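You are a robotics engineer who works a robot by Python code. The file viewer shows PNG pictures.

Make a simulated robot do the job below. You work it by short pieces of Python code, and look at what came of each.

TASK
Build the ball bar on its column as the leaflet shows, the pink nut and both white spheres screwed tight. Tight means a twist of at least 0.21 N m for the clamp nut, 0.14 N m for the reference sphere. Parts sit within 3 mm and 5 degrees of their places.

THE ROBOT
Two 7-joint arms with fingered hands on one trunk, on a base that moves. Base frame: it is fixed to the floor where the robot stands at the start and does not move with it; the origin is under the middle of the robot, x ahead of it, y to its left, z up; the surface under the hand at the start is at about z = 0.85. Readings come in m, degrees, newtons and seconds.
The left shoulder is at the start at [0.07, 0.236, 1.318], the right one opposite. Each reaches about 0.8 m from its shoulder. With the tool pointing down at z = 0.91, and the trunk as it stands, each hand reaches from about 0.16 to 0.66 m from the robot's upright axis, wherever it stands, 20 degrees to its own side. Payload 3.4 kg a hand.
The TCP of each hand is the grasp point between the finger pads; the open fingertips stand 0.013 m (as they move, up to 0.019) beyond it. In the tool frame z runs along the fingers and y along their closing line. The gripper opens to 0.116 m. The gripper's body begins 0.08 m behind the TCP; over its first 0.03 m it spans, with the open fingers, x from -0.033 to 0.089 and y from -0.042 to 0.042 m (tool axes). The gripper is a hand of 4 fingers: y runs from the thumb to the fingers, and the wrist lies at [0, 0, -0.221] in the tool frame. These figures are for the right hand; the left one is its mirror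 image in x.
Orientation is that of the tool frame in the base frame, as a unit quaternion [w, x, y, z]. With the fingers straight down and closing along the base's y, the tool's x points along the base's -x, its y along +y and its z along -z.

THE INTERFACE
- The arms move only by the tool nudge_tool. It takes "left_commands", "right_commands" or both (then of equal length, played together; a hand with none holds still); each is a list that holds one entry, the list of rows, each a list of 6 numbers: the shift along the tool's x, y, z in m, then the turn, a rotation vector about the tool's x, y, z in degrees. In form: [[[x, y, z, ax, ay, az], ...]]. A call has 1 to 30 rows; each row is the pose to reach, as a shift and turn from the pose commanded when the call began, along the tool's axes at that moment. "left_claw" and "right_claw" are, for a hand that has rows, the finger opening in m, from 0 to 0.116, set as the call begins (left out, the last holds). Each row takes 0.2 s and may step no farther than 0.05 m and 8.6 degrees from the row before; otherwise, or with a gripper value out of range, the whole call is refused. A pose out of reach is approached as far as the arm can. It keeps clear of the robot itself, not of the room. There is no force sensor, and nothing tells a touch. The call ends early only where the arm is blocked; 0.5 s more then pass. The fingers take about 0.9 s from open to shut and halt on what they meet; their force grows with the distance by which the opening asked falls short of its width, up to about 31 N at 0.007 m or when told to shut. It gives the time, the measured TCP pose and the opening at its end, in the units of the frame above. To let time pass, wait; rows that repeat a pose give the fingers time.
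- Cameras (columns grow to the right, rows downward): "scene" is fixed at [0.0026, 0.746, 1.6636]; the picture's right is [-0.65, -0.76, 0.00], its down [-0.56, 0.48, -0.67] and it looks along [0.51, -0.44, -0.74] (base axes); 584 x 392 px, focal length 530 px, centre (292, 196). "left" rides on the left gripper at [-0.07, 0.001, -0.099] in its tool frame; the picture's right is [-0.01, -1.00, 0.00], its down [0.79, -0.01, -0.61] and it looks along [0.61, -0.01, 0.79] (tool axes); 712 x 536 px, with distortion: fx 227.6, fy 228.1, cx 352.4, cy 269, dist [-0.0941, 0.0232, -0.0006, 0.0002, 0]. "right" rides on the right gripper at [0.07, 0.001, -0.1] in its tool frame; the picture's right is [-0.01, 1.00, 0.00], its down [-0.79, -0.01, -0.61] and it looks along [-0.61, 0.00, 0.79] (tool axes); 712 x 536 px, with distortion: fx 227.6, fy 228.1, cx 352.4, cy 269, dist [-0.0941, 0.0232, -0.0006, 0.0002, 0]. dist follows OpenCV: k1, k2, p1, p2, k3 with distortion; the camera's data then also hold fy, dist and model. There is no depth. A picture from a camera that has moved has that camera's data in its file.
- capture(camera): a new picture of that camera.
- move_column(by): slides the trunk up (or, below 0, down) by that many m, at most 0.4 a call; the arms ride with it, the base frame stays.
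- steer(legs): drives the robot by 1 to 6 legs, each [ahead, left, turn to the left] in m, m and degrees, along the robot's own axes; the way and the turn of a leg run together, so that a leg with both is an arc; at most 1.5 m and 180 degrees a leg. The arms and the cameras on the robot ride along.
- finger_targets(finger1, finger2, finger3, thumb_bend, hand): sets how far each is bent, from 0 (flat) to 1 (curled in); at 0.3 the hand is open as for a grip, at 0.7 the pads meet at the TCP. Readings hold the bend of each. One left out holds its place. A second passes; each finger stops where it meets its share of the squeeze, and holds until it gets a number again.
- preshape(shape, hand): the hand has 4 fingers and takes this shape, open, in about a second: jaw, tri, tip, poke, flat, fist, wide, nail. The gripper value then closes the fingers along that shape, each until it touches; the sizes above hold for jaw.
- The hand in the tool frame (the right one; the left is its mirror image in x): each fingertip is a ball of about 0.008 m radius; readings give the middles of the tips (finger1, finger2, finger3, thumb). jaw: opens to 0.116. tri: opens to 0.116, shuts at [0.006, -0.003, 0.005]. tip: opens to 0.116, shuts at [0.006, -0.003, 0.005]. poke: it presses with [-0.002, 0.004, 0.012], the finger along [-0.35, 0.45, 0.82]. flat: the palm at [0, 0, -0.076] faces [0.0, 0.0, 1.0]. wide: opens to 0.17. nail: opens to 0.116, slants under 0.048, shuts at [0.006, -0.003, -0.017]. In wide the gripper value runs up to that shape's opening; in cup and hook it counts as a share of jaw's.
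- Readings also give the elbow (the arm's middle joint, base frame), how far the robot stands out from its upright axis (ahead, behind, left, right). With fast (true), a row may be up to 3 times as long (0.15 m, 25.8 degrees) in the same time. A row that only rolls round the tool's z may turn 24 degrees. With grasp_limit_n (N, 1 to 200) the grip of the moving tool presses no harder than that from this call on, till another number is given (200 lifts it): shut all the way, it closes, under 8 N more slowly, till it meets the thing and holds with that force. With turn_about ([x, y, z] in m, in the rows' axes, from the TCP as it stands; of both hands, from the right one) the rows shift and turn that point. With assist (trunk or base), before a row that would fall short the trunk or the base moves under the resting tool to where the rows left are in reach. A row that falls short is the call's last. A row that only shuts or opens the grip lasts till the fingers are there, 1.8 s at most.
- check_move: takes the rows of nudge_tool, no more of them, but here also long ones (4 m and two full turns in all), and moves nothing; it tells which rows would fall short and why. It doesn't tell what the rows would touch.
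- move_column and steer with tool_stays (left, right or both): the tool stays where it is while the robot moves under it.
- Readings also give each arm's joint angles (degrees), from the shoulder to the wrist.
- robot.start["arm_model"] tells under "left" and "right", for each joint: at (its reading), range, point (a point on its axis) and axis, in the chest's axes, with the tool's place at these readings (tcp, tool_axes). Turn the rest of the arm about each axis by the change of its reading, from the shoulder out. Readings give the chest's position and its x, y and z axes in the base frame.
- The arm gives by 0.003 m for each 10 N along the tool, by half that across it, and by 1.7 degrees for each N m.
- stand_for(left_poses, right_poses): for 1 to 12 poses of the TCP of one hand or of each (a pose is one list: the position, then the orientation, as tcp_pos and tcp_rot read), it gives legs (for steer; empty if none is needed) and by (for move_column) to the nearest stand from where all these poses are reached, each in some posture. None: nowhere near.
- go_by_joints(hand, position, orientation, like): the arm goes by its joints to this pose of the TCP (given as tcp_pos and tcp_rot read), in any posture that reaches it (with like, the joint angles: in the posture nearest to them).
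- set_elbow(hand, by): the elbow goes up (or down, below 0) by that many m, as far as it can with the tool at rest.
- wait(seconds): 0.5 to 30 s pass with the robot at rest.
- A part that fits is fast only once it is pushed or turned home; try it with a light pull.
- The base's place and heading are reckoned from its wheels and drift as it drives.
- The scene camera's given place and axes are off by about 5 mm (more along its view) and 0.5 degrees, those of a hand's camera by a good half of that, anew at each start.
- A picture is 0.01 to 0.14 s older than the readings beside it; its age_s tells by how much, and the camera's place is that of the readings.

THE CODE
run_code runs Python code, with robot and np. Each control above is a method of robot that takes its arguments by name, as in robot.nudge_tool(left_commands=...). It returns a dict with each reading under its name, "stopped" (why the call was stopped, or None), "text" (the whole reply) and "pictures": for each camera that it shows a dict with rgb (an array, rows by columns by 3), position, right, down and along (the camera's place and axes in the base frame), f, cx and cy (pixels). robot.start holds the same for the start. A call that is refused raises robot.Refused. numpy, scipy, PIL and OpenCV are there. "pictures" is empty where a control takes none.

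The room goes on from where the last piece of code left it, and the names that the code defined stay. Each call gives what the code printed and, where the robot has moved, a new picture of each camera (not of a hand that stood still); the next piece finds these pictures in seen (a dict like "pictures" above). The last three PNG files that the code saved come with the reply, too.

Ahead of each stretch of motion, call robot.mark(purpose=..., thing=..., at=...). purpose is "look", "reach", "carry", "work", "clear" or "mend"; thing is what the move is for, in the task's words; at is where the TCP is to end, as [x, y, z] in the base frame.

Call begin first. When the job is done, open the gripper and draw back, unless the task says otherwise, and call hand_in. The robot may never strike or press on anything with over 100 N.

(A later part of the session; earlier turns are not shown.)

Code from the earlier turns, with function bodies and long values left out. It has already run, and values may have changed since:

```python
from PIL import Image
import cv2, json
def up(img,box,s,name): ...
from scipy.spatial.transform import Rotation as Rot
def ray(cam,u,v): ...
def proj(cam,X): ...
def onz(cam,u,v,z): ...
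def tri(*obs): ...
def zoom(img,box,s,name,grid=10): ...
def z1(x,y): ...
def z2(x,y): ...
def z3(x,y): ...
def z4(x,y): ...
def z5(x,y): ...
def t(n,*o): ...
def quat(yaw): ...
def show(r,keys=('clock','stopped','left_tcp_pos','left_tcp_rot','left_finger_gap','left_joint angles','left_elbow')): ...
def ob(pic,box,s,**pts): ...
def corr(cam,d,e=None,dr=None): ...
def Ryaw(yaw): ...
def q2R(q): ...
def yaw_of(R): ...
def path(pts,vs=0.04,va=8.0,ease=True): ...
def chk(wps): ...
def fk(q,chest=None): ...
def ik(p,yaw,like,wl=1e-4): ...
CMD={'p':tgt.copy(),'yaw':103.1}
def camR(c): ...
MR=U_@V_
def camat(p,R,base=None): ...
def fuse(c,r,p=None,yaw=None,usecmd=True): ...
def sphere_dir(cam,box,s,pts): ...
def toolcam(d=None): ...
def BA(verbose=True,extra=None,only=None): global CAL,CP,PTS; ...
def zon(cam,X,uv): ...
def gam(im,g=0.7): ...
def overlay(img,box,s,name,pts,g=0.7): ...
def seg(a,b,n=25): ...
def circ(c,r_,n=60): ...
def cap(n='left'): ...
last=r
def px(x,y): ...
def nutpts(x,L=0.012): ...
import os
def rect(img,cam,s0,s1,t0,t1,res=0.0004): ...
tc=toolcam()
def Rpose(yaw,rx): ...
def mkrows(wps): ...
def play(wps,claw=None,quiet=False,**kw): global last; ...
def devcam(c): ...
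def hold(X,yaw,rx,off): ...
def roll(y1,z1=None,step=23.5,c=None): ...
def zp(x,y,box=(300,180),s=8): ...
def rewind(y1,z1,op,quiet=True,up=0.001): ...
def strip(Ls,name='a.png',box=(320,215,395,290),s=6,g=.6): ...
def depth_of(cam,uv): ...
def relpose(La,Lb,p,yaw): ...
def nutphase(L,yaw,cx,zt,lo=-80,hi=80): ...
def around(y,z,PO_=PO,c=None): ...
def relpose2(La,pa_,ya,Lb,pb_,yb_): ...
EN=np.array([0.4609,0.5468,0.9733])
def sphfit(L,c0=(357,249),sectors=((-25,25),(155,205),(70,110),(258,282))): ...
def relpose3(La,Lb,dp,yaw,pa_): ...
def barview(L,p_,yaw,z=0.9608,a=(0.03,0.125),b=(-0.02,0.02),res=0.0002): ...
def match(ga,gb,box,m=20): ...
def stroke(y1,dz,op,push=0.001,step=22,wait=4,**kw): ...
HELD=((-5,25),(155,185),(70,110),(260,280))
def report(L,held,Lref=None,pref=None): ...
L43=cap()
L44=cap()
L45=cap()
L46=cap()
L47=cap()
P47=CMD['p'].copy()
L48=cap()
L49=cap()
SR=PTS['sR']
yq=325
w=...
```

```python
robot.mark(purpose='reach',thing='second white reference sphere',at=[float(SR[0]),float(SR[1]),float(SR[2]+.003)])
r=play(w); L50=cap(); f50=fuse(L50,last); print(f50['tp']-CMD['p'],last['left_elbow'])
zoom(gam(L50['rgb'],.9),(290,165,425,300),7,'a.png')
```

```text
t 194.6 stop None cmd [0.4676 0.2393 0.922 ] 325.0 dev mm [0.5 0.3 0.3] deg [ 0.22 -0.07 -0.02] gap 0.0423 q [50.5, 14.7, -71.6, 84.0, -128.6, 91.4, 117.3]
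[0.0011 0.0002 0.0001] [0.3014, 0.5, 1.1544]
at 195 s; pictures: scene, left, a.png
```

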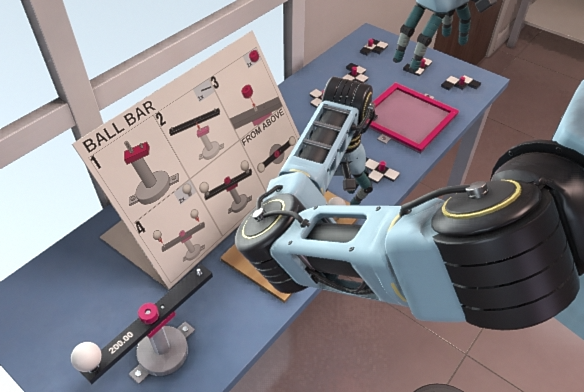

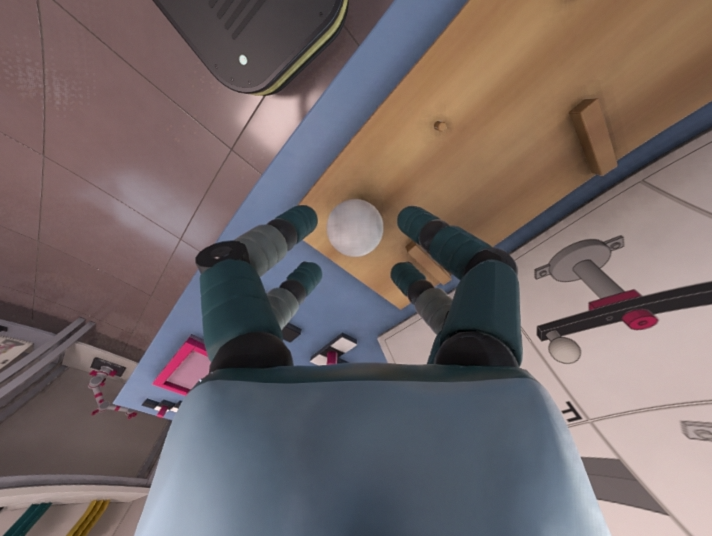

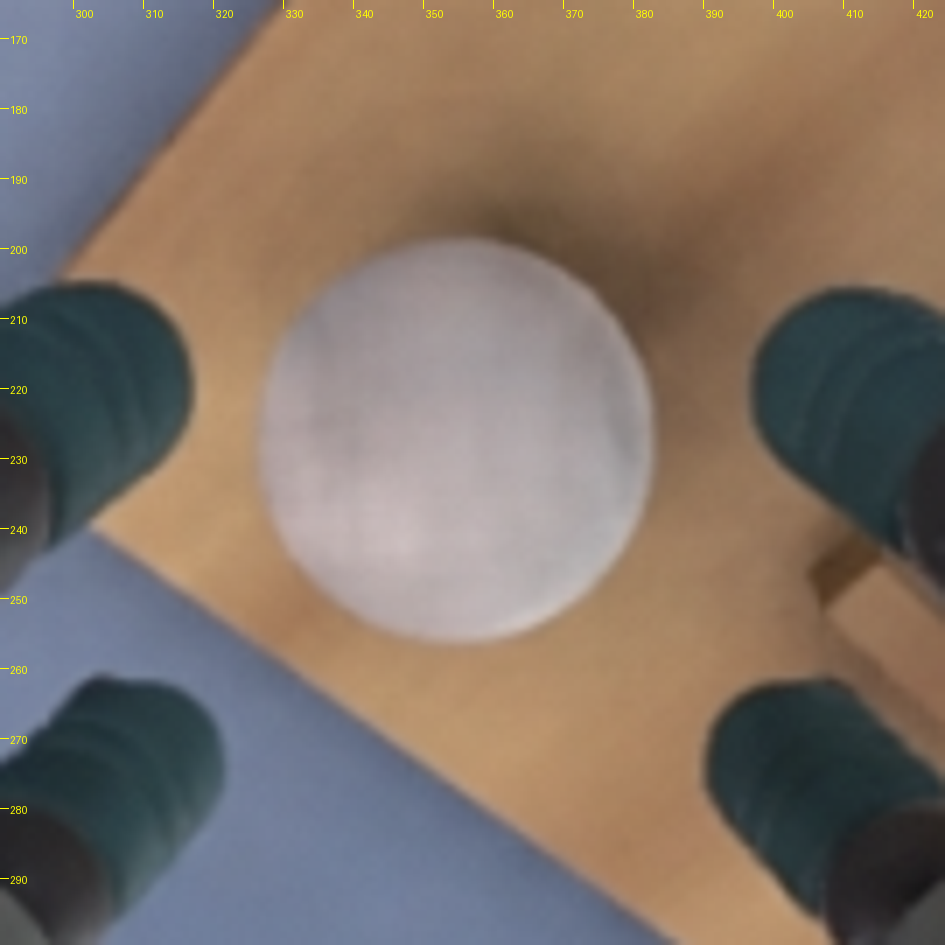

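```python
uv,sa=sphere_dir(tc,(290,165),7,[(258,440),(656,437),(458,236),(460,645),(318,296),(597,294),(318,585),(600,583)])
s_=onz(tc,*uv,f50['tp'][2]-PTS['sR'][2]); print(s_)
gS=CMD['p']+Ryaw(yq)@np.array([s_[0],s_[1],0]); gS[2]=0.8948
r=play(path([[gS[0],gS[1],0.91,yq],[*gS,yq]],vs=0.01),claw=0.038)
L51=cap(); s51=sphfit(L51,(356,251)); print(s51,fuse(L51,last)['tp'])
zoom(gam(L51['rgb'],.7),(335,200,380,230),16,'a.png')
```

```text
[-0.0005  0.001   0.0294]
t 196.0 stop None cmd [0.4666 0.2387 0.8948] 325.0 dev mm [-1.   1.4 -0.2] deg [ 0.25  0.04 -0.02] gap 0.0375 q [48.8, 13.8, -73.1, 80.5, -130.2, 87.8, 116.2]
(array([ 0.0013, -0.0003,  0.0033]), array([357.231 , 251.5026])) [0.4665 0.239  0.8945]
at 196 s; pictures: scene, left, a.png
```

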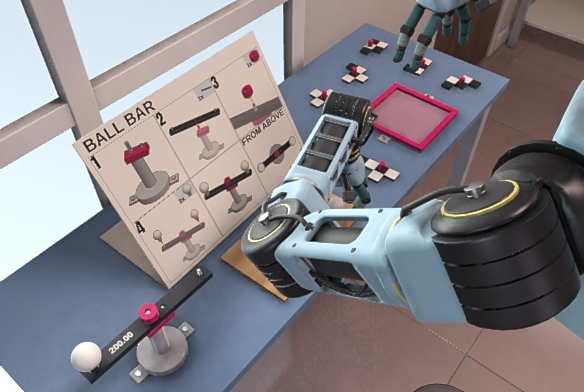

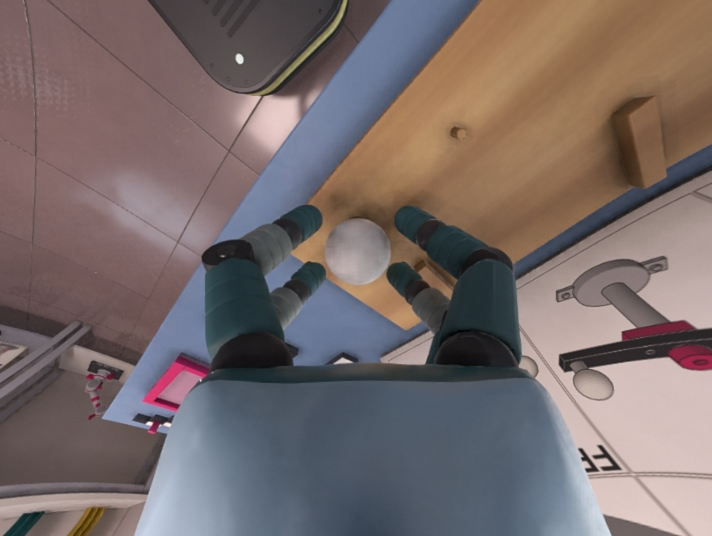

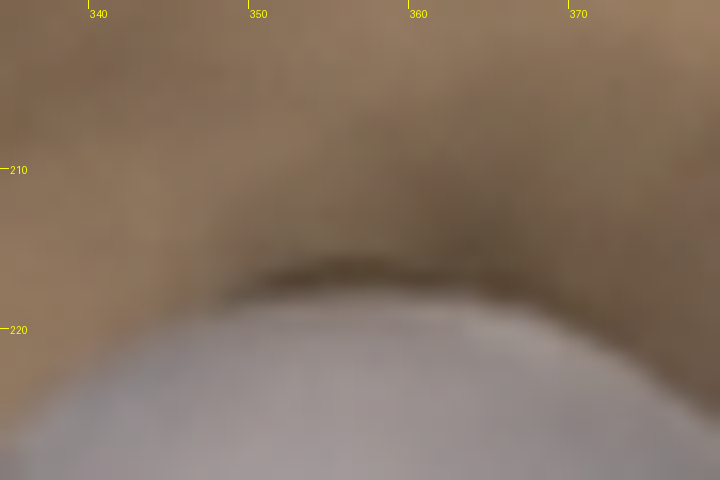

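```python
r=play([[*gS,yq]],claw=0.017); print(r['left_fingertips'])
yn=398
hov=EN+Ryaw(yn)@np.array([0.027,0,0]); hov[2]=1.017
robot.mark(purpose='carry',thing='second white reference sphere',at=[float(EN[0]),float(EN[1]),1.0])
w=path([[gS[0],gS[1],0.915,yq],[gS[0],gS[1]+.005,0.94,yq+2],[.47,.38,1.02,355],[.478,.52,1.03,390],[*hov,yn]],vs=[.008,.02,.035,.035,.025]); print(len(w))
r=play(w); print(r['left_fingertips'])
L52=cap(); f52=fuse(L52,last); P52=CMD['p'].copy(); print(f52['tp']-CMD['p'],sphfit(L52,(357,250),HELD))
zoom(gam(L52['rgb'],.7),(330,160,385,230),14,'a.png')
```

```text
t 197.5 stop None cmd [0.4666 0.2387 0.8948] 325.0 dev mm [-0.9  1.4 -0.4] deg [ 0.22 -0.07 -0.02] gap 0.0189 q [48.8, 13.8, -73.1, 80.5, -130.2, 87.7, 116.3]
[[-0.0189, 0.0136, 0.0032], [0.0193, 0.0147, 0.0042], [0.0182, -0.0151, 0.0029], [-0.019, -0.0134, 0.0034]]
16
t 202.2 stop None cmd [0.4822 0.5634 1.017 ] 398.0 dev mm [ 0.4 -1.5  0.6] deg [0.   0.   0.07] gap 0.0187 q [39.3, 60.3, -40.7, 100.5, -111.8, 96.3, 156.6]
[[-0.0189, 0.0151, 0.003], [0.0185, 0.0139, 0.0029], [0.0194, -0.0155, 0.003], [-0.019, -0.0134, 0.0034]]
[ 0.0012 -0.0009  0.0007] (array([ 0.0027, -0.0002,  0.0032]), array([357.1654, 253.6365]))
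at 202 s; pictures: scene, left, a.png
```

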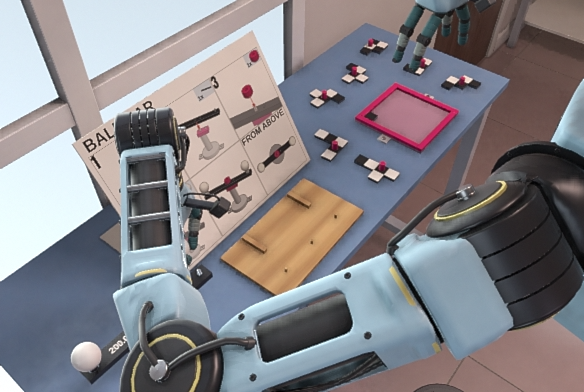

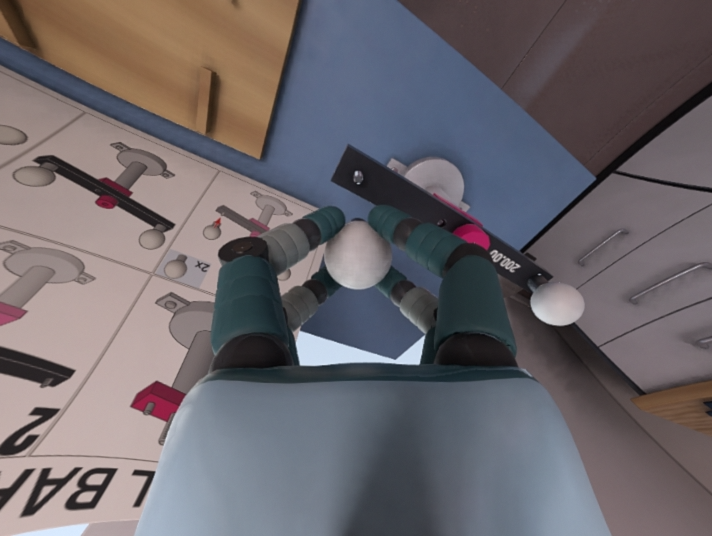

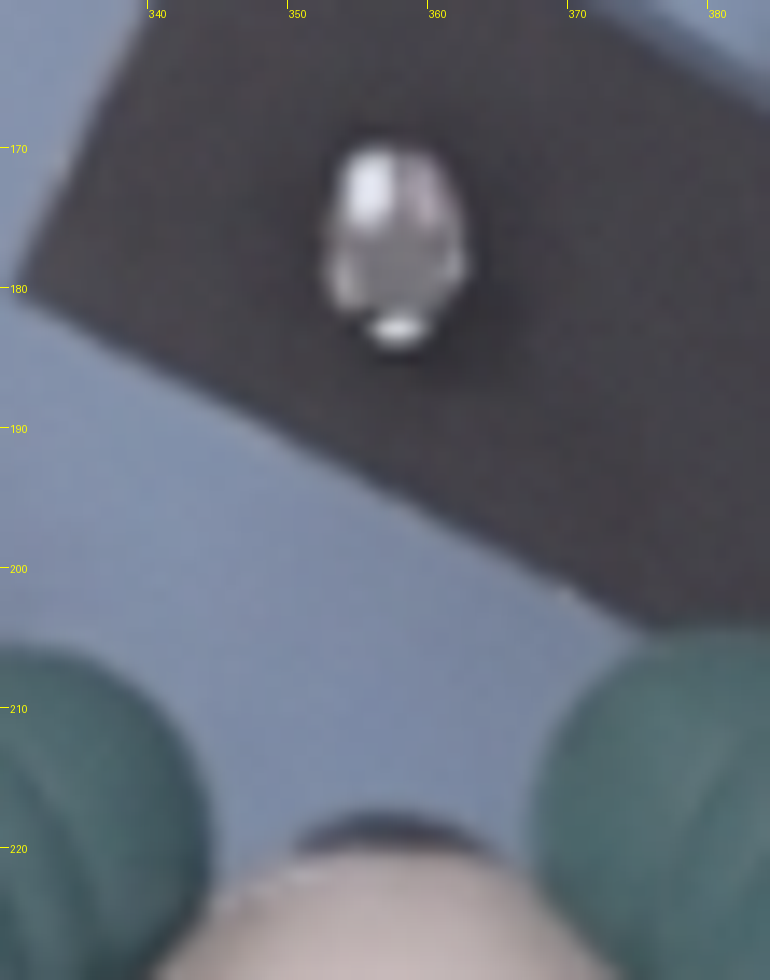

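```python
b0=onz(tc,356.7,215.3,0.0348); b1=onz(tc,357.5,217.4,0.0347); SB=np.array([0.0003,-0.0003,0.0348])+(b1-b0); print('stem base',SB,b0)
e_t=onz(tc,357.9,178.9,f52['tp'][2]-0.9733); ENt=f52['tp']+Ryaw(yn)@e_t; print('stud',e_t,ENt)
tg=P52+Ryaw(yn)@(e_t-SB); tg[:2]+=0.0005*Ryaw(yn)[:2,0]; print(tg)
r=play(path([[tg[0],tg[1],tg[2]+0.005,yn],[tg[0],tg[1],tg[2]+0.0025,yn]],vs=[0.012,0.003]))
L53=cap(); print(fuse(L53,last)['tp']-CMD['p'],sphfit(L53,(357,252),HELD))
va=barview(L52,P52,yn,a=(-0.125,-0.05),b=(-0.025,0.025)); vb=barview(L53,CMD['p'],yn,a=(-0.125,-0.05),b=(-0.025,0.025))
Image.fromarray(cv2.resize(gam(np.vstack([va,vb])),None,fx=2,fy=2)).save('a.png')
print(relpose2(L52,P52,yn,L53,CMD['p'],yn))
zoom(gam(L53['rgb'],.7),(330,170,385,240),14,'b.png')
```

```text
stem base [ 0.0018 -0.0009  0.0347] [-0.0071 -0.0002  0.0348]
stud [-0.0283 -0.0007  0.0444] [0.4606 0.5457 0.9733]
[0.4589 0.5451 1.0073]
t 203.9 stop None cmd [0.4589 0.5451 1.0098] 398.0 dev mm [ 1.7 -0.1 -0.1] deg [0.   0.   0.07] gap 0.0178 q [35.6, 62.6, -40.7, 107.4, -111.6, 94.7, 161.6]
[ 0.0014 -0.0001  0.0002] (array([-0.0006, -0.0011, -0.0016]), array([358.8483, 253.5409]))
(array([-0.955, -0.9  , -0.244,  0.018, -0.13 , -0.176]), 160, 0.204)
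at 204 s; pictures: scene, left, a.png, b.png
```

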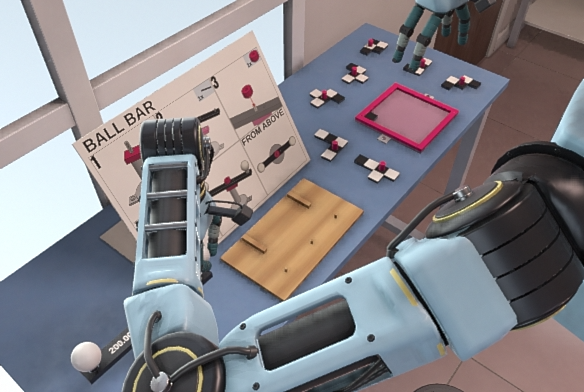

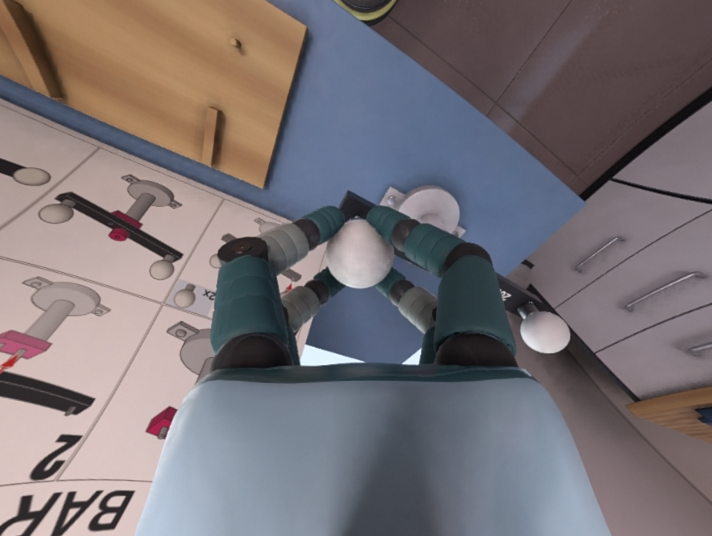

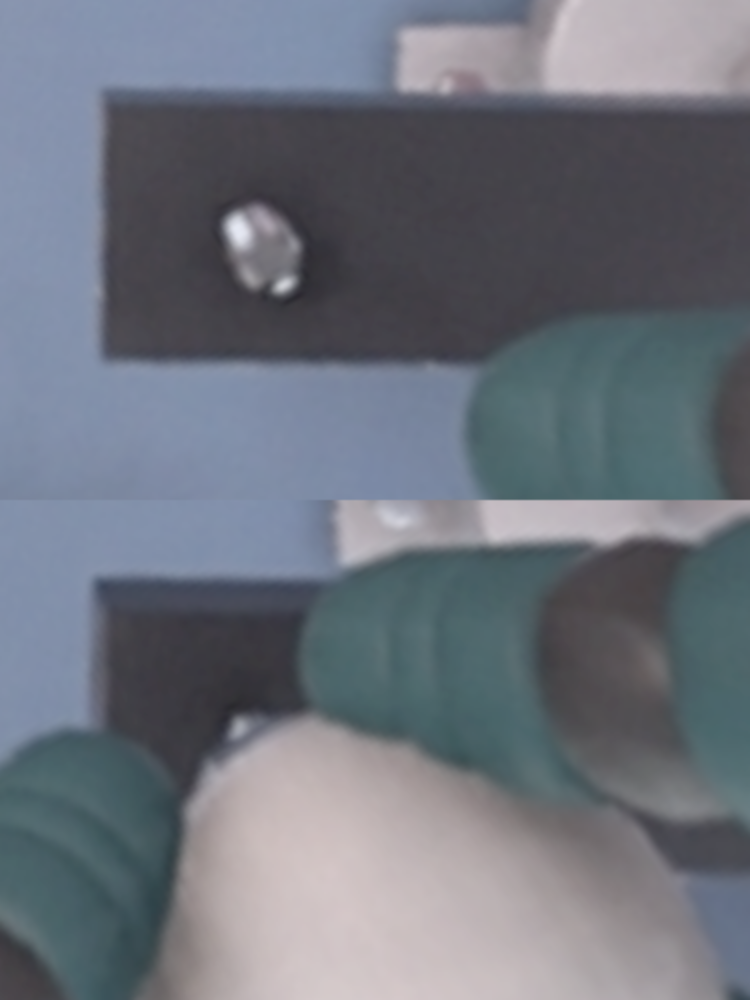

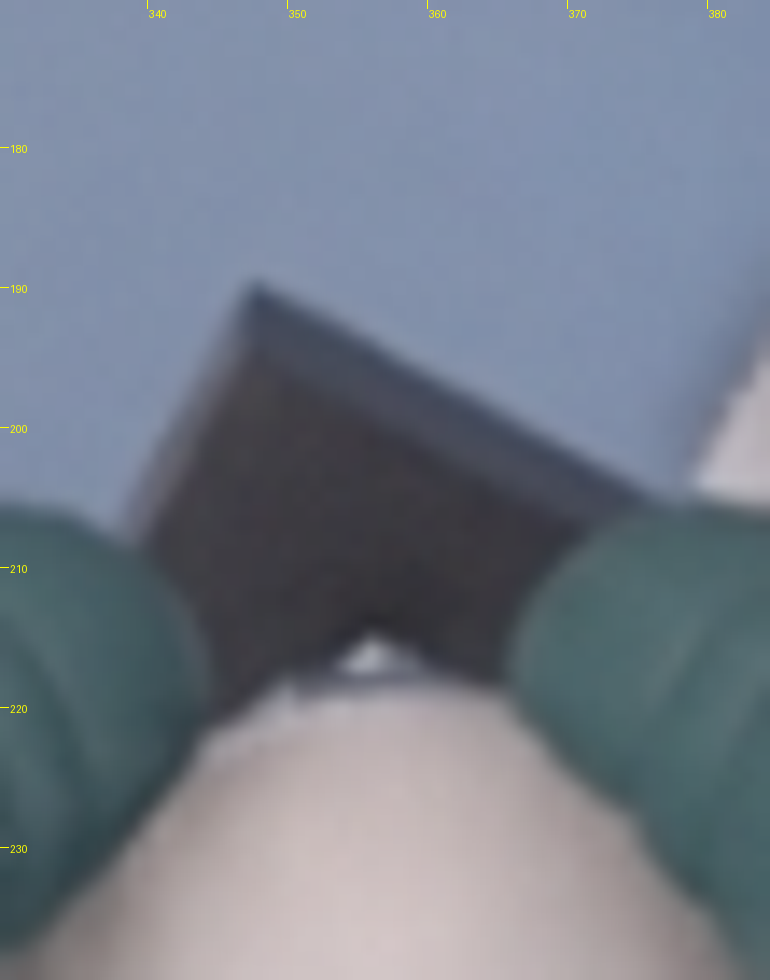

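```python
zoom(gam(L52['rgb'],.8),(315,200,405,295),7,'a.png');zoom(gam(L53['rgb'],.8),(315,200,405,295),7,'b.png')
a=np.array(Image.open('a.png'));b=np.array(Image.open('b.png')); Image.fromarray(np.hstack([a,b])).save('a.png'); os.remove('b.png')
print(last['left_fingertips'])
for sec in (((-5,25),(70,110),(260,280)),((-5,25),(60,130),(260,280))):
    print(sphfit(L52,(357,253),sec),sphfit(L53,(358.5,253),sec))
```

```text
[[-0.0189, 0.0151, 0.003], [0.0193, 0.0124, 0.0036], [0.0199, -0.0148, 0.0031], [-0.0191, -0.0121, 0.0035]]
(array([ 0.0009, -0.0004, -0.0008]), array([357.5563, 254.9702])) (array([-0.0004, -0.0012, -0.0015]), array([359.139 , 253.6128]))
(array([ 0.0009, -0.0003, -0.0009]), array([357.4222, 254.9895])) (array([-0.0005, -0.0012, -0.0016]), array([359.0652, 253.6053]))
at 204 s; pictures: a.png
```

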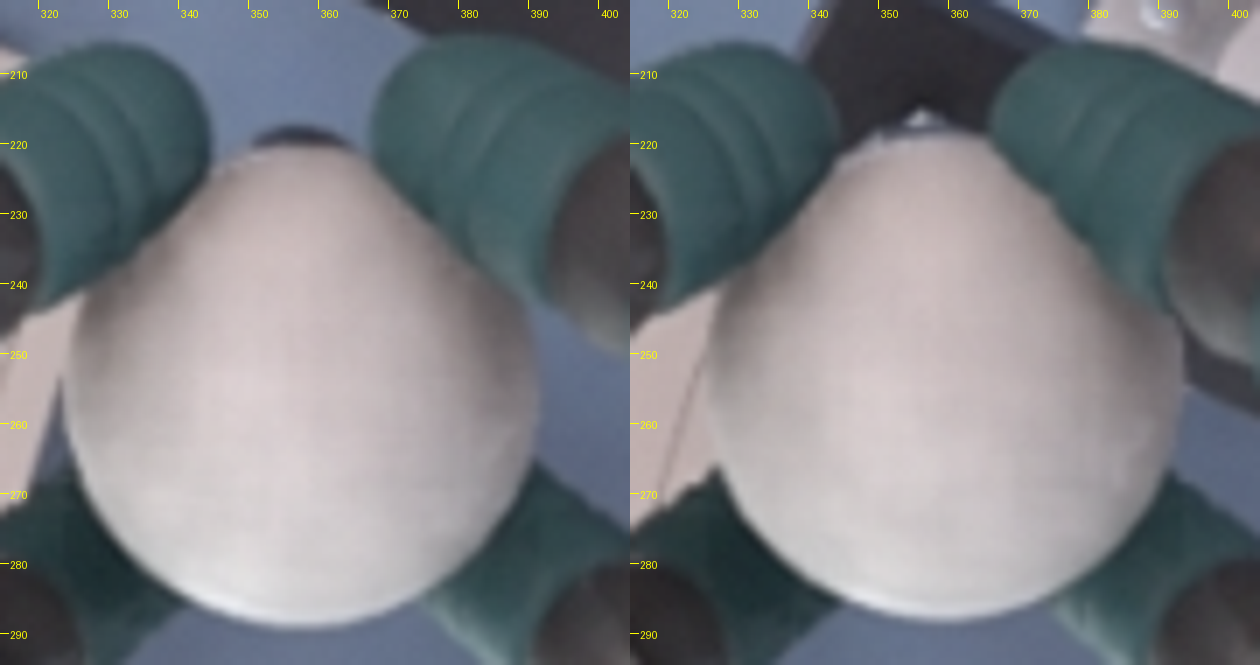

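```python
b0=onz(tc,356.7,215.3,0.0348); b1=onz(tc,356.5,216.7,0.030); SB=np.array([0.0003,-0.0003,0.0348])+(b1-b0); print('stem base',SB)
sd_=onz(tc,357.2,214.7,0.0492)+[0.003,0,0]; s2=onz(tc,357.6,169.8,0.0569)+[0.003,0,0]; print('stud now',sd_,'same edge in last picture',s2,'top centre then',e_t)
stud=sd_+(e_t-s2)*[1,1,0]; print(stud)
d=Ryaw(yn)@((stud-SB)*[1,1,0]); cn_=CMD['p'][:2]+d[:2]; print(d,cn_)
r=play([[*cn_,z,yn] for z in (1.009,1.007,1.0055,1.004,1.0025,1.001,0.9995,0.998)])
L54=cap(); HELD2=((-5,25),(60,130),(262,280)); print(devcam(L54),r['left_fingertips'],sphfit(L54,(358.5,253),HELD2))
strip([L53,L54],box=(310,190,405,295),s=5,g=.8)
```

```text
stem base [-0.0009 -0.0001  0.03  ]
stud now [ 0.0019 -0.0009  0.0492] same edge in last picture [-0.0281 -0.0007  0.0569] top centre then [-0.0283 -0.0007  0.0444]
[ 0.0016 -0.0009  0.0492]
[0.0015 0.0022 0.    ] [0.4604 0.5473]
t 206.1 stop None cmd [0.4604 0.5473 0.998 ] 398.0 dev mm [-0.8  0.  -0.3] deg [0.   0.   0.07] gap 0.0181 q [34.7, 62.3, -41.3, 106.2, -112.5, 93.1, 160.8]
[ 0.4 -0.1 -0.1] [[-0.0193, 0.014, 0.0009], [0.0191, 0.0108, 0.003], [0.0199, -0.0148, 0.0031], [-0.0191, -0.0121, 0.0035]] (array([-0.0006, -0.0016, -0.0028]), array([359.8714, 254.598 ]))
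at 206 s; pictures: scene, left, a.png
```

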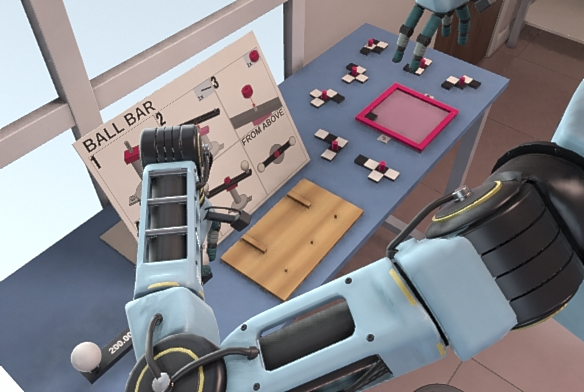

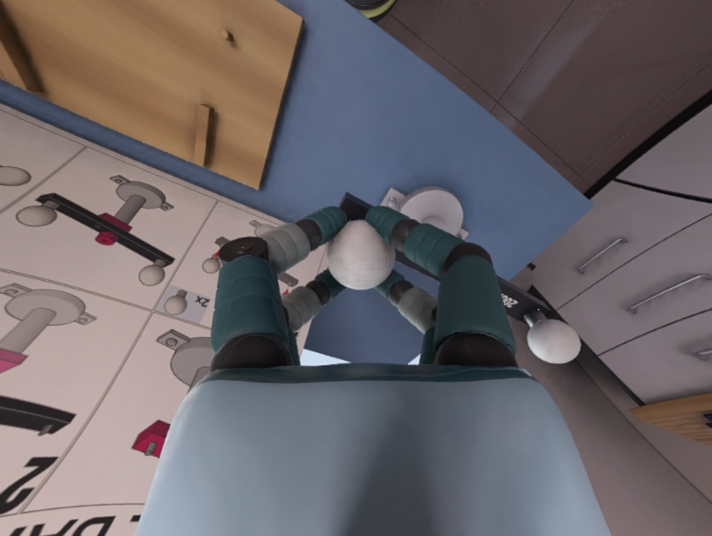

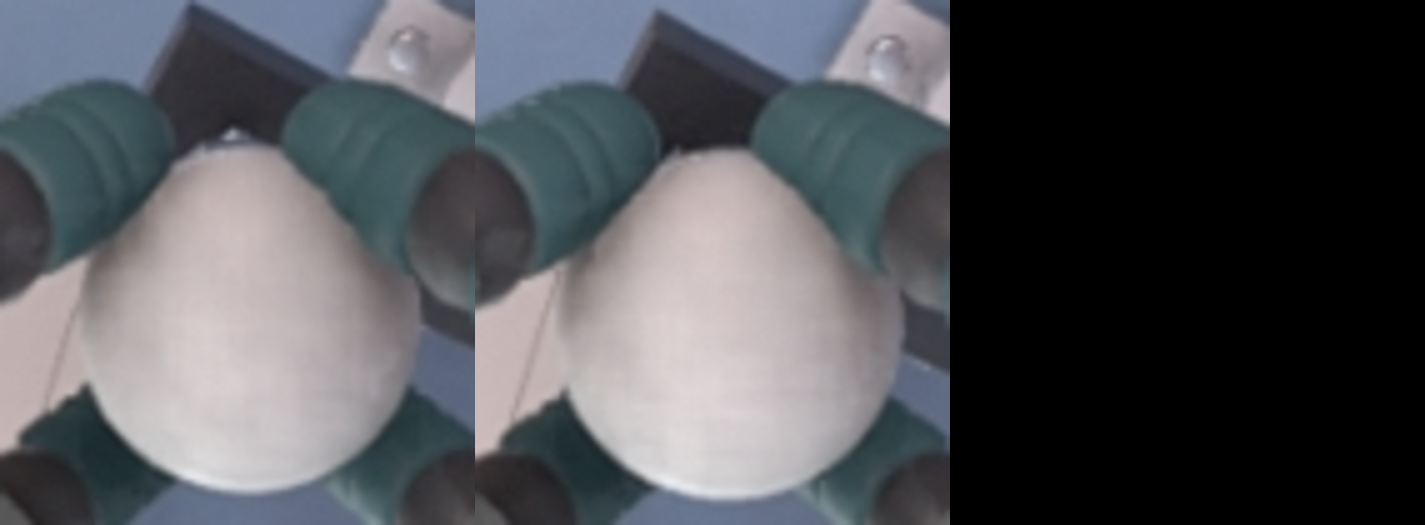

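```python
r=play([[*cn_,z,yn] for z in (0.9962,0.9945,0.993,0.9918)])
L55=cap(); s_=sphfit(L55,(359,254.5),HELD2); f_=fuse(L55,last,usecmd=False); print(devcam(L55),r['left_fingertips'],s_,f_['tp']+f_['tR']@s_[0])
strip([L54,L55],box=(310,190,405,295),s=5,g=.8)
```

```text
t 207.6 stop None cmd [0.4604 0.5473 0.9918] 398.0 dev mm [ 0.6 -0.5  0.5] deg [0.   0.   0.07] gap 0.0177 q [34.3, 62.1, -41.6, 105.8, -113.0, 92.5, 160.7]
[ 2.4 -1.4  0.1] [[-0.0195, 0.0138, 0.003], [0.0191, 0.0122, 0.0031], [0.0186, -0.0145, 0.0032], [-0.0191, -0.0121, 0.0035]] (array([ 0.0004, -0.001 , -0.0032]), array([358.8626, 256.5673])) [0.4616 0.5474 0.9953]
at 208 s; pictures: scene, left, a.png
```

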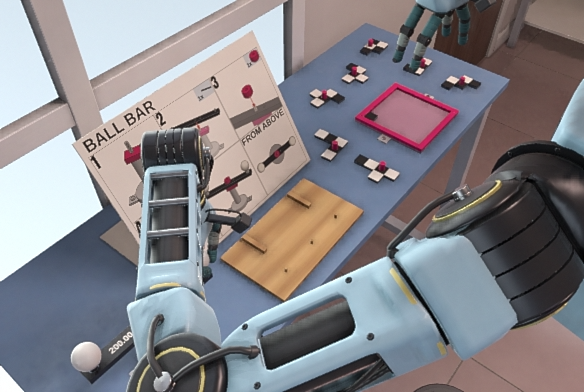

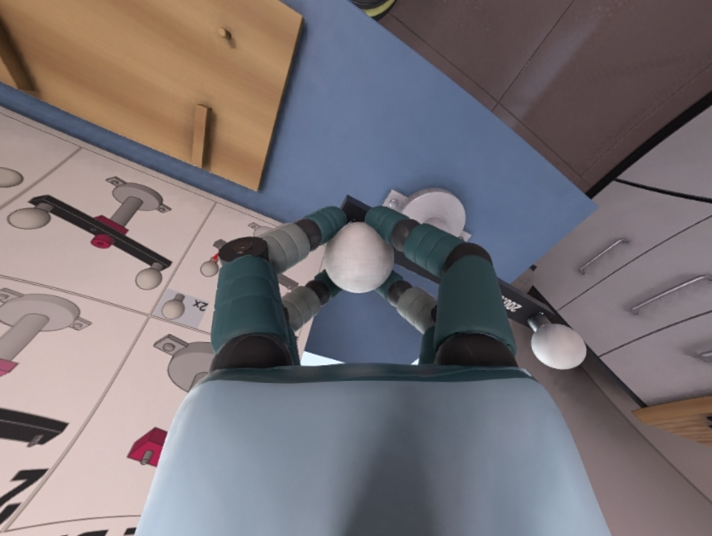

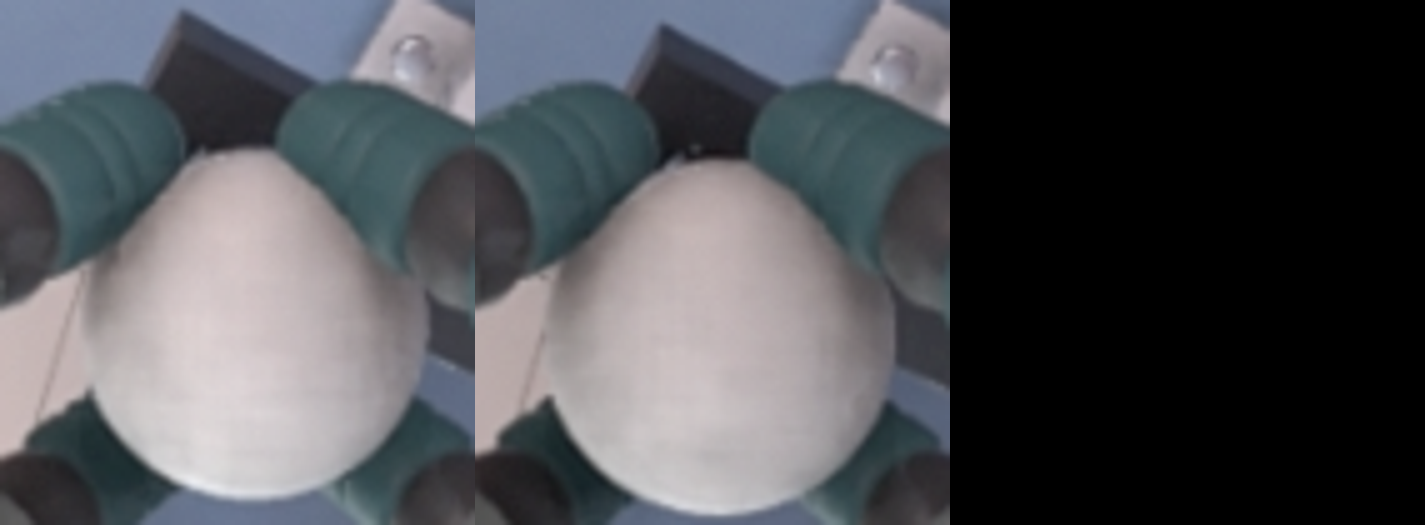

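```python
CN=np.array([0.4597,0.5474]); ye=74; yw=402
robot.mark(purpose='work',thing='second white reference sphere',at=[float(CN[0]),float(CN[1]),0.997])
play([[*cn_,0.9905,yn]],quiet=True)
w=roll(ye,0.9897,step=18); w[:,:2]=cn_+(CN-cn_)*np.minimum(1,np.arange(1,len(w)+1)/4)[:,None]
r=play(w)
def report(L,held,Lref=None,pref=None,c0=(357,250)):
    s_=sphfit(L,c0,HELD2) if held else sphfit(L,c0); f_=fuse(L,last,usecmd=not held)
    print('  cam dev',devcam(L),'sphere tool',s_[0],s_[1],'world',f_['tp']+f_['tR']@s_[0],'tips y',[t[1] for t in last['left_fingertips']])
    if Lref is not None: print('  vs ref',relpose(Lref,L,pref,CMD['yaw']))
L56=cap(); report(L56,True,c0=(358,256))
rewind(yw,1.0005,0.038,quiet=False,up=0.002); L57=cap(); report(L57,False,c0=(357,249))
strip([L55,L56,L57],box=(310,190,405,295),s=5,g=.8)
```

```text
t 213.0 stop None cmd [0.4597 0.5474 0.9897] 74.0 dev mm [ 0.  -0.1 -0.3] deg [-0.09 -0.07 -0.26] gap 0.0177 q [49.6, 67.5, -61.7, 105.8, -106.7, 84.6, -160.9]
  cam dev [ 0.3 -0.2 -0.7] sphere tool [ 0.007  -0.0029  0.007 ] [361.2614 256.1157] world [0.459  0.5547 0.9822] tips y [0.0164, 0.0157, -0.0158, -0.0152]
t 216.9 stop None cmd [0.4597 0.5474 1.0005] 402.0 dev mm [-0.2  0.5 -0.8] deg [ 0.32  0.12 -0.27] gap 0.0387 q [36.5, 62.9, -42.8, 106.3, -111.7, 93.3, 165.0]
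  cam dev [ 2.9 -0.8  0.3] sphere tool [-0.0009  0.0001  0.0032] [356.7364 248.3144] world [0.4599 0.5466 0.9971] tips y [0.0269, 0.0272, -0.0269, -0.0273]
at 217 s; pictures: scene, left, a.png
```

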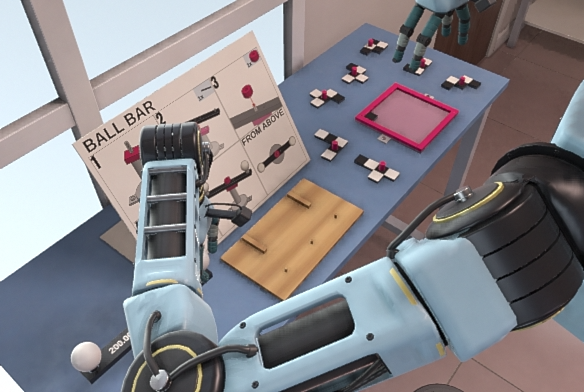

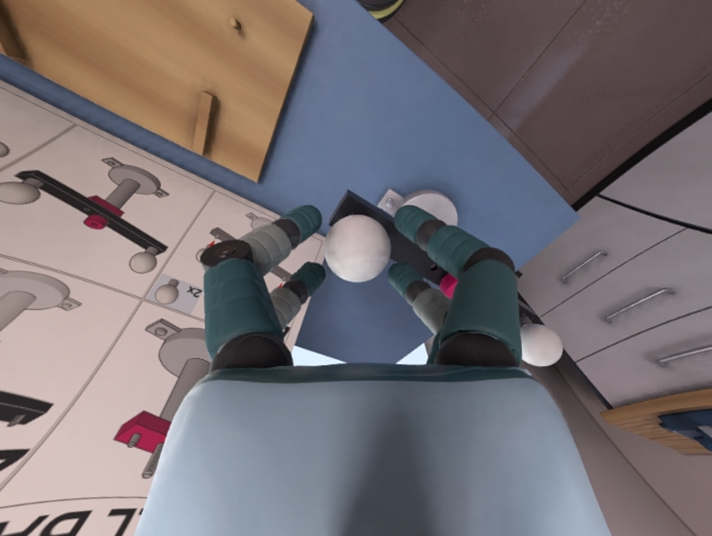

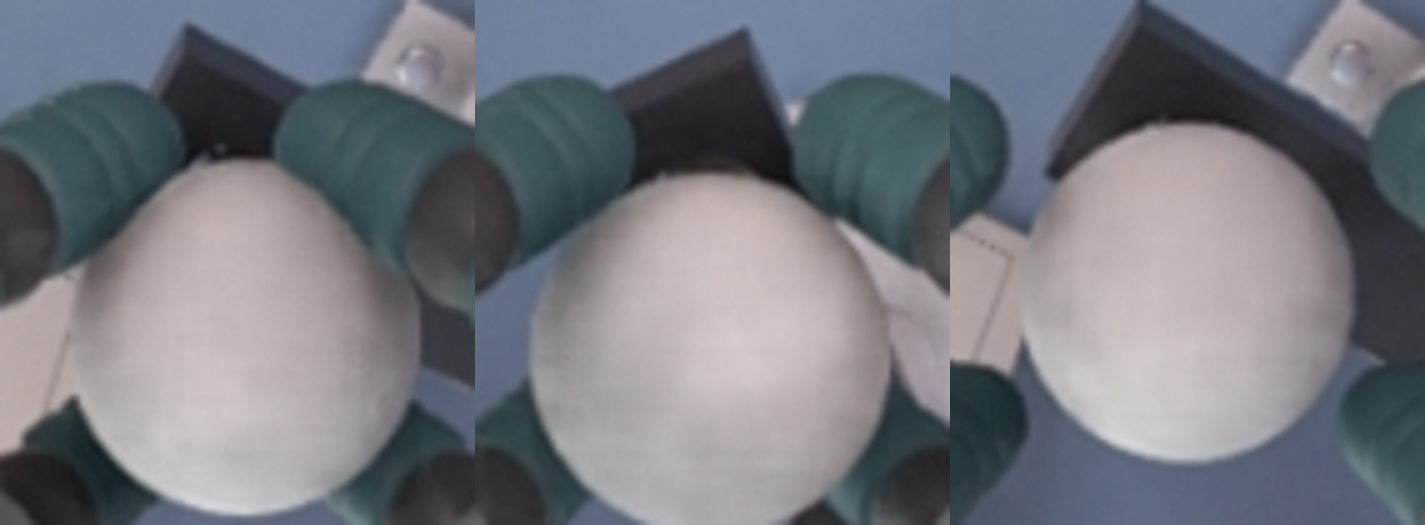

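```python
def stroke(y1,dz,op,push=0.001,step=22,lift=0.0,**kw):
    p=CMD['p'].copy(); y=CMD['yaw']; p[2]+=lift
    pre=[[p[0],p[1],p[2]-push*k,y] for k in (0,0,0,0.3,1)]
    sv=CMD['p'].copy(); CMD['p']=np.array(pre[-1][:3]); w=roll(y1,p[2]-push-dz,step=step); CMD['p']=sv
    return play(np.vstack([pre,w]),claw=op,**kw)
stroke(ye,0.001,0.017,push=0.0012,lift=0.0015); L58=cap(); report(L58,True,c0=(357,249))
rewind(yw,1.0015,0.038,quiet=False); L59=cap(); report(L59,False,L57,CMD['p'],c0=(357,247))
strip([L57,L58,L59],box=(310,190,405,295),s=5,g=.8)
```

```text
t 221.7 stop None cmd [0.4597 0.5474 0.9998] 74.0 dev mm [ 0.8 -0.7  1.2] deg [ 0.16 -0.02 -0.1 ] gap 0.021 q [50.7, 67.9, -61.0, 106.5, -105.7, 86.4, -160.7]
  cam dev [ 0.4 -0.2  2.1] sphere tool [-0.0006  0.0001  0.0039] [356.6974 248.2733] world [0.4603 0.5464 0.9976] tips y [0.0164, 0.0139, -0.013, -0.0145]
t 226.4 stop None cmd [0.4597 0.5474 1.0015] 402.0 dev mm [-0.2 -0.9 -1.2] deg [0.17 0.19 0.2 ] gap 0.039 q [35.0, 62.2, -41.0, 106.4, -112.4, 93.9, 165.1]
  cam dev [ 3.2 -1.9  0.6] sphere tool [-0.0002  0.      0.0044] [356.7755 248.2618] world [0.4606 0.5463 0.9969] tips y [0.0273, 0.0265, -0.0266, -0.027]
  vs ref (array([-0.684,  0.004, -0.36 , -0.086, -0.093, -0.403]), 97, 0.043)
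at 226 s; pictures: scene, a.png
```

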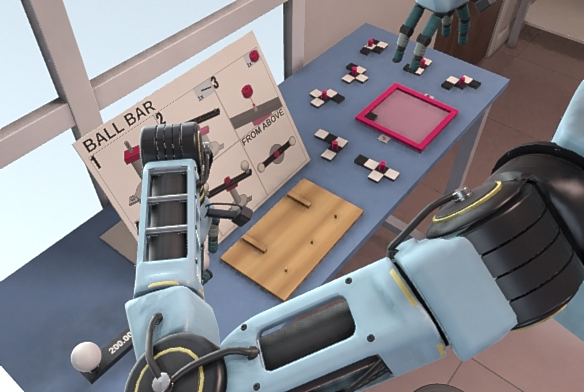

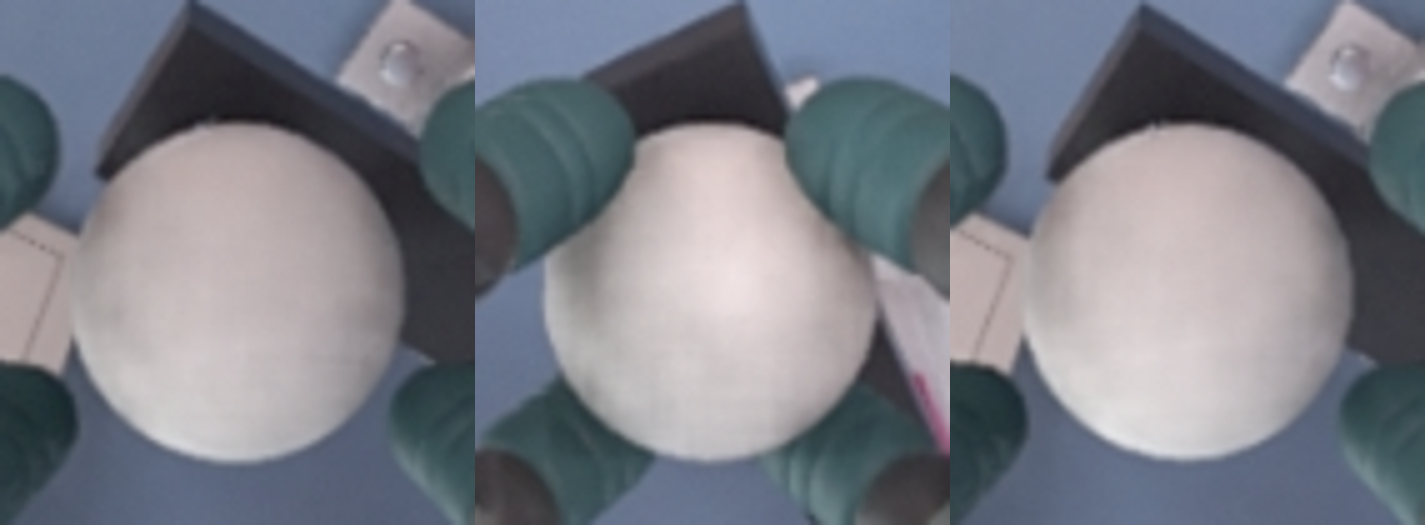

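```python
stroke(ye,0.001,0.017,push=0.0008); L60=cap(); report(L60,True,c0=(357,249))
rewind(yw,1.0005,0.038,quiet=False); L61=cap(); report(L61,False,L57,CMD['p'],c0=(357,248))
stroke(ye,0.001,0.017,push=0.0008); L62=cap(); report(L62,True,L60,CMD['p'],c0=(357,249))
strip([L60,L61,L62],box=(310,190,405,295),s=5,g=.8)
```

```text
t 231.9 stop None cmd [0.4597 0.5474 0.9997] 74.0 dev mm [ 1.7 -0.8  2. ] deg [0.09 0.07 0.15] gap 0.0189 q [50.3, 67.6, -60.3, 106.3, -105.8, 86.7, -160.5]
  cam dev [ 0.8 -1.1  2.2] sphere tool [-0.     -0.0006  0.0062] [357.7982 246.8843] world [0.4604 0.5465 0.9956] tips y [0.014, 0.0122, -0.0146, -0.0138]
t 236.6 stop None cmd [0.4597 0.5474 1.0005] 402.0 dev mm [0.1 0.2 0.2] deg [ 0.    0.   -0.06] gap 0.038 q [36.3, 63.2, -42.7, 106.6, -111.5, 93.0, 165.2]
  cam dev [ 2.  -0.1 -0.9] sphere tool [-0.0007  0.001   0.0046] [355.0372 247.258 ] world [0.4605 0.5461 0.9956] tips y [0.0263, 0.0271, -0.0268, -0.0273]
  vs ref (array([-0.302, -1.006,  0.169, -0.129, -0.024, -0.157]), 97, 0.037)
t 242.0 stop None cmd [0.4597 0.5474 0.9987] 74.0 dev mm [ 0.5 -0.1  2.2] deg [ 0.07 -0.09 -0.1 ] gap 0.019 q [50.8, 67.9, -61.0, 106.5, -105.8, 86.3, -160.7]
  cam dev [1.7 0.3 2.2] sphere tool [-0.0007 -0.0001  0.0064] [357.0009 245.8428] world [0.4605 0.5469 0.9945] tips y [0.0144, 0.0123, -0.0113, -0.0156]
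  vs ref (array([ 1.055, -0.49 ,  1.244, -0.238,  0.22 ,  0.275]), 125, 0.05)
at 242 s; pictures: scene, left, a.png
```

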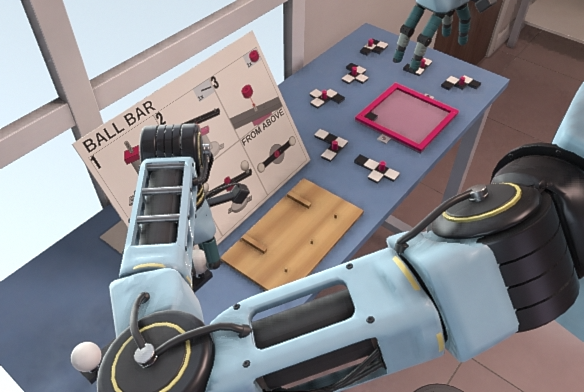

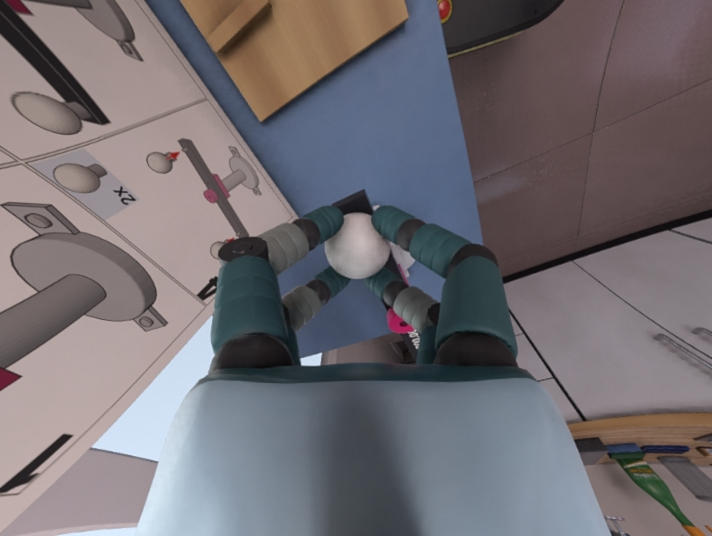

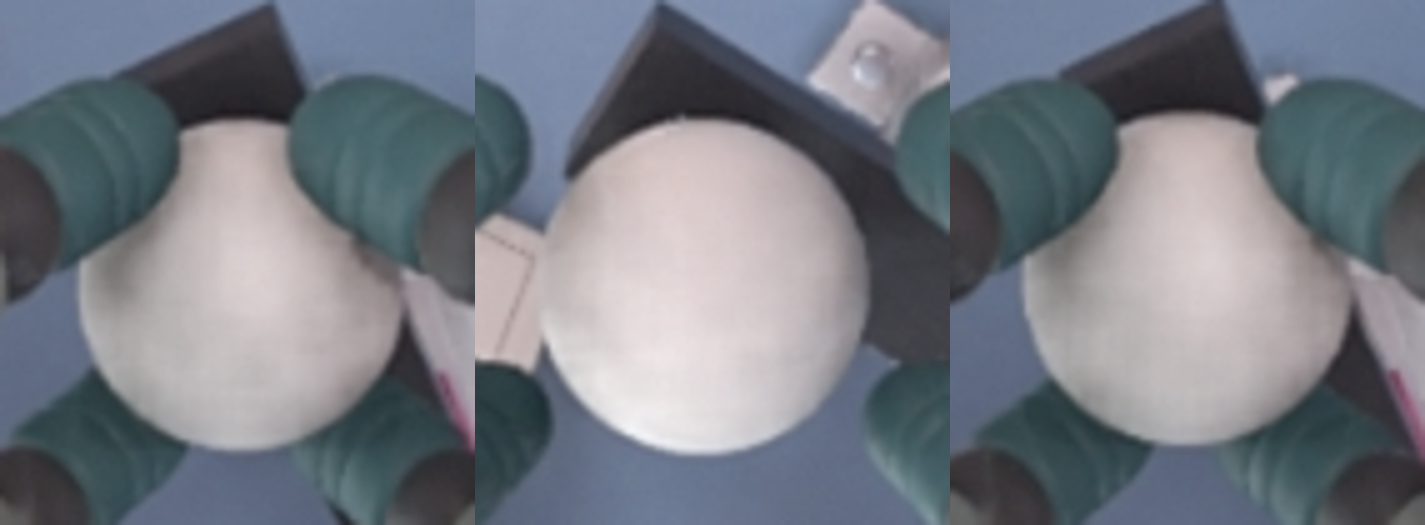

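```python
rewind(yw,0.9988,0.038,quiet=False); L63=cap(); report(L63,False,L57,CMD['p'],c0=(357,248))
stroke(yw-120,0.0003,0.017,push=0.0003,step=15); L64=cap(); report(L64,True,c0=(357,249))
print(np.degrees(Rot.from_matrix(camR(L64)@MR.T@Ryaw(CMD['yaw']).T).as_rotvec()))
```

```text
t 246.7 stop None cmd [0.4597 0.5474 0.9988] 402.0 dev mm [ 1.2 -0.8  0.5] deg [0.07 0.15 0.09] gap 0.0383 q [36.6, 63.0, -43.3, 106.3, -111.6, 92.8, 165.3]
  cam dev [ 3.5 -0.7  0.2] sphere tool [-0.0008  0.0001  0.0034] [356.6071 248.3175] world [0.4607 0.5462 0.9956] tips y [0.0272, 0.0269, -0.0276, -0.0261]
  vs ref (array([-0.329, -0.182,  2.451, -0.152, -0.041, -0.272]), 94, 0.063)
t 250.7 stop None cmd [0.4597 0.5474 0.9982] 282.0 dev mm [ 0.7 -1.6  1.1] deg [-0.09  0.07 -0.07] gap 0.0222 q [42.7, 65.5, -51.2, 106.3, -108.6, 89.5, 46.4]
  cam dev [ 0.4 -3.4  0.2] sphere tool [-0.0004 -0.0004  0.0037] [357.4882 248.6008] world [0.4605 0.5453 0.9951] tips y [0.0149, 0.0129, -0.0143, -0.0124]
[-0.0111  0.1164 -0.0498]
at 251 s; pictures: scene, left
```

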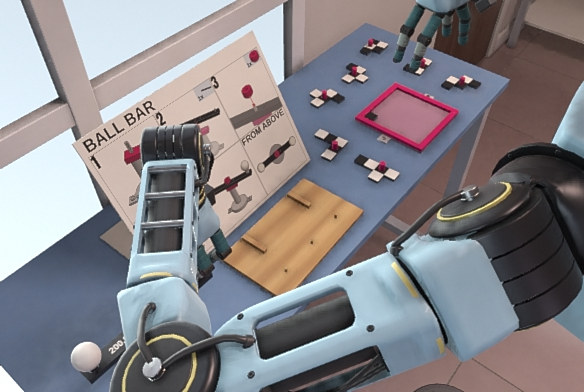

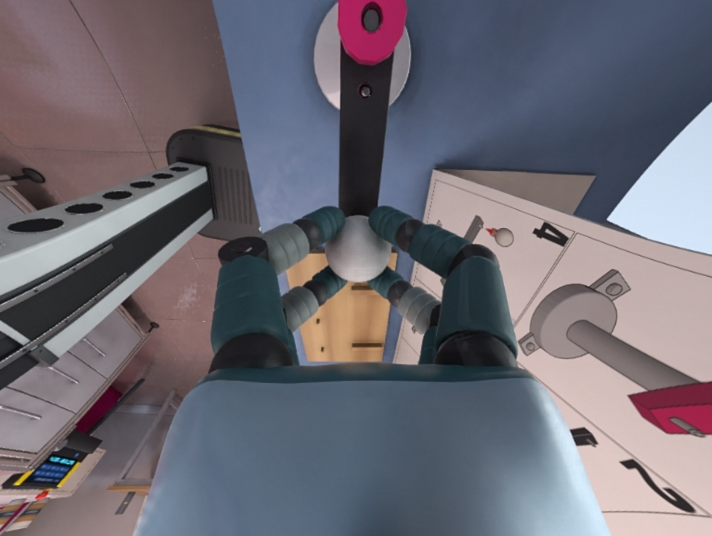

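```python
r=play(roll(182,0.9979,step=15)); L65=cap(); report(L65,True,c0=(357,249))
print(np.degrees(Rot.from_matrix(camR(L65)@MR.T@Ryaw(CMD['yaw']).T).as_rotvec()))
```

```text
t 252.9 stop None cmd [0.4597 0.5474 0.9979] 182.0 dev mm [-0.8 -1.4  1. ] deg [0.11 0.23 0.29] gap 0.0222 q [47.0, 66.7, -56.5, 106.1, -107.0, 87.8, -53.0]
  cam dev [ 0.6 -2.4 -0.6] sphere tool [-0.0002 -0.0006  0.0042] [357.7812 248.4514] world [0.4598 0.545  0.9939] tips y [0.0133, 0.0129, -0.0143, -0.0124]
[-0.0228  0.1737  0.1658]
at 253 s; pictures: scene, left
```

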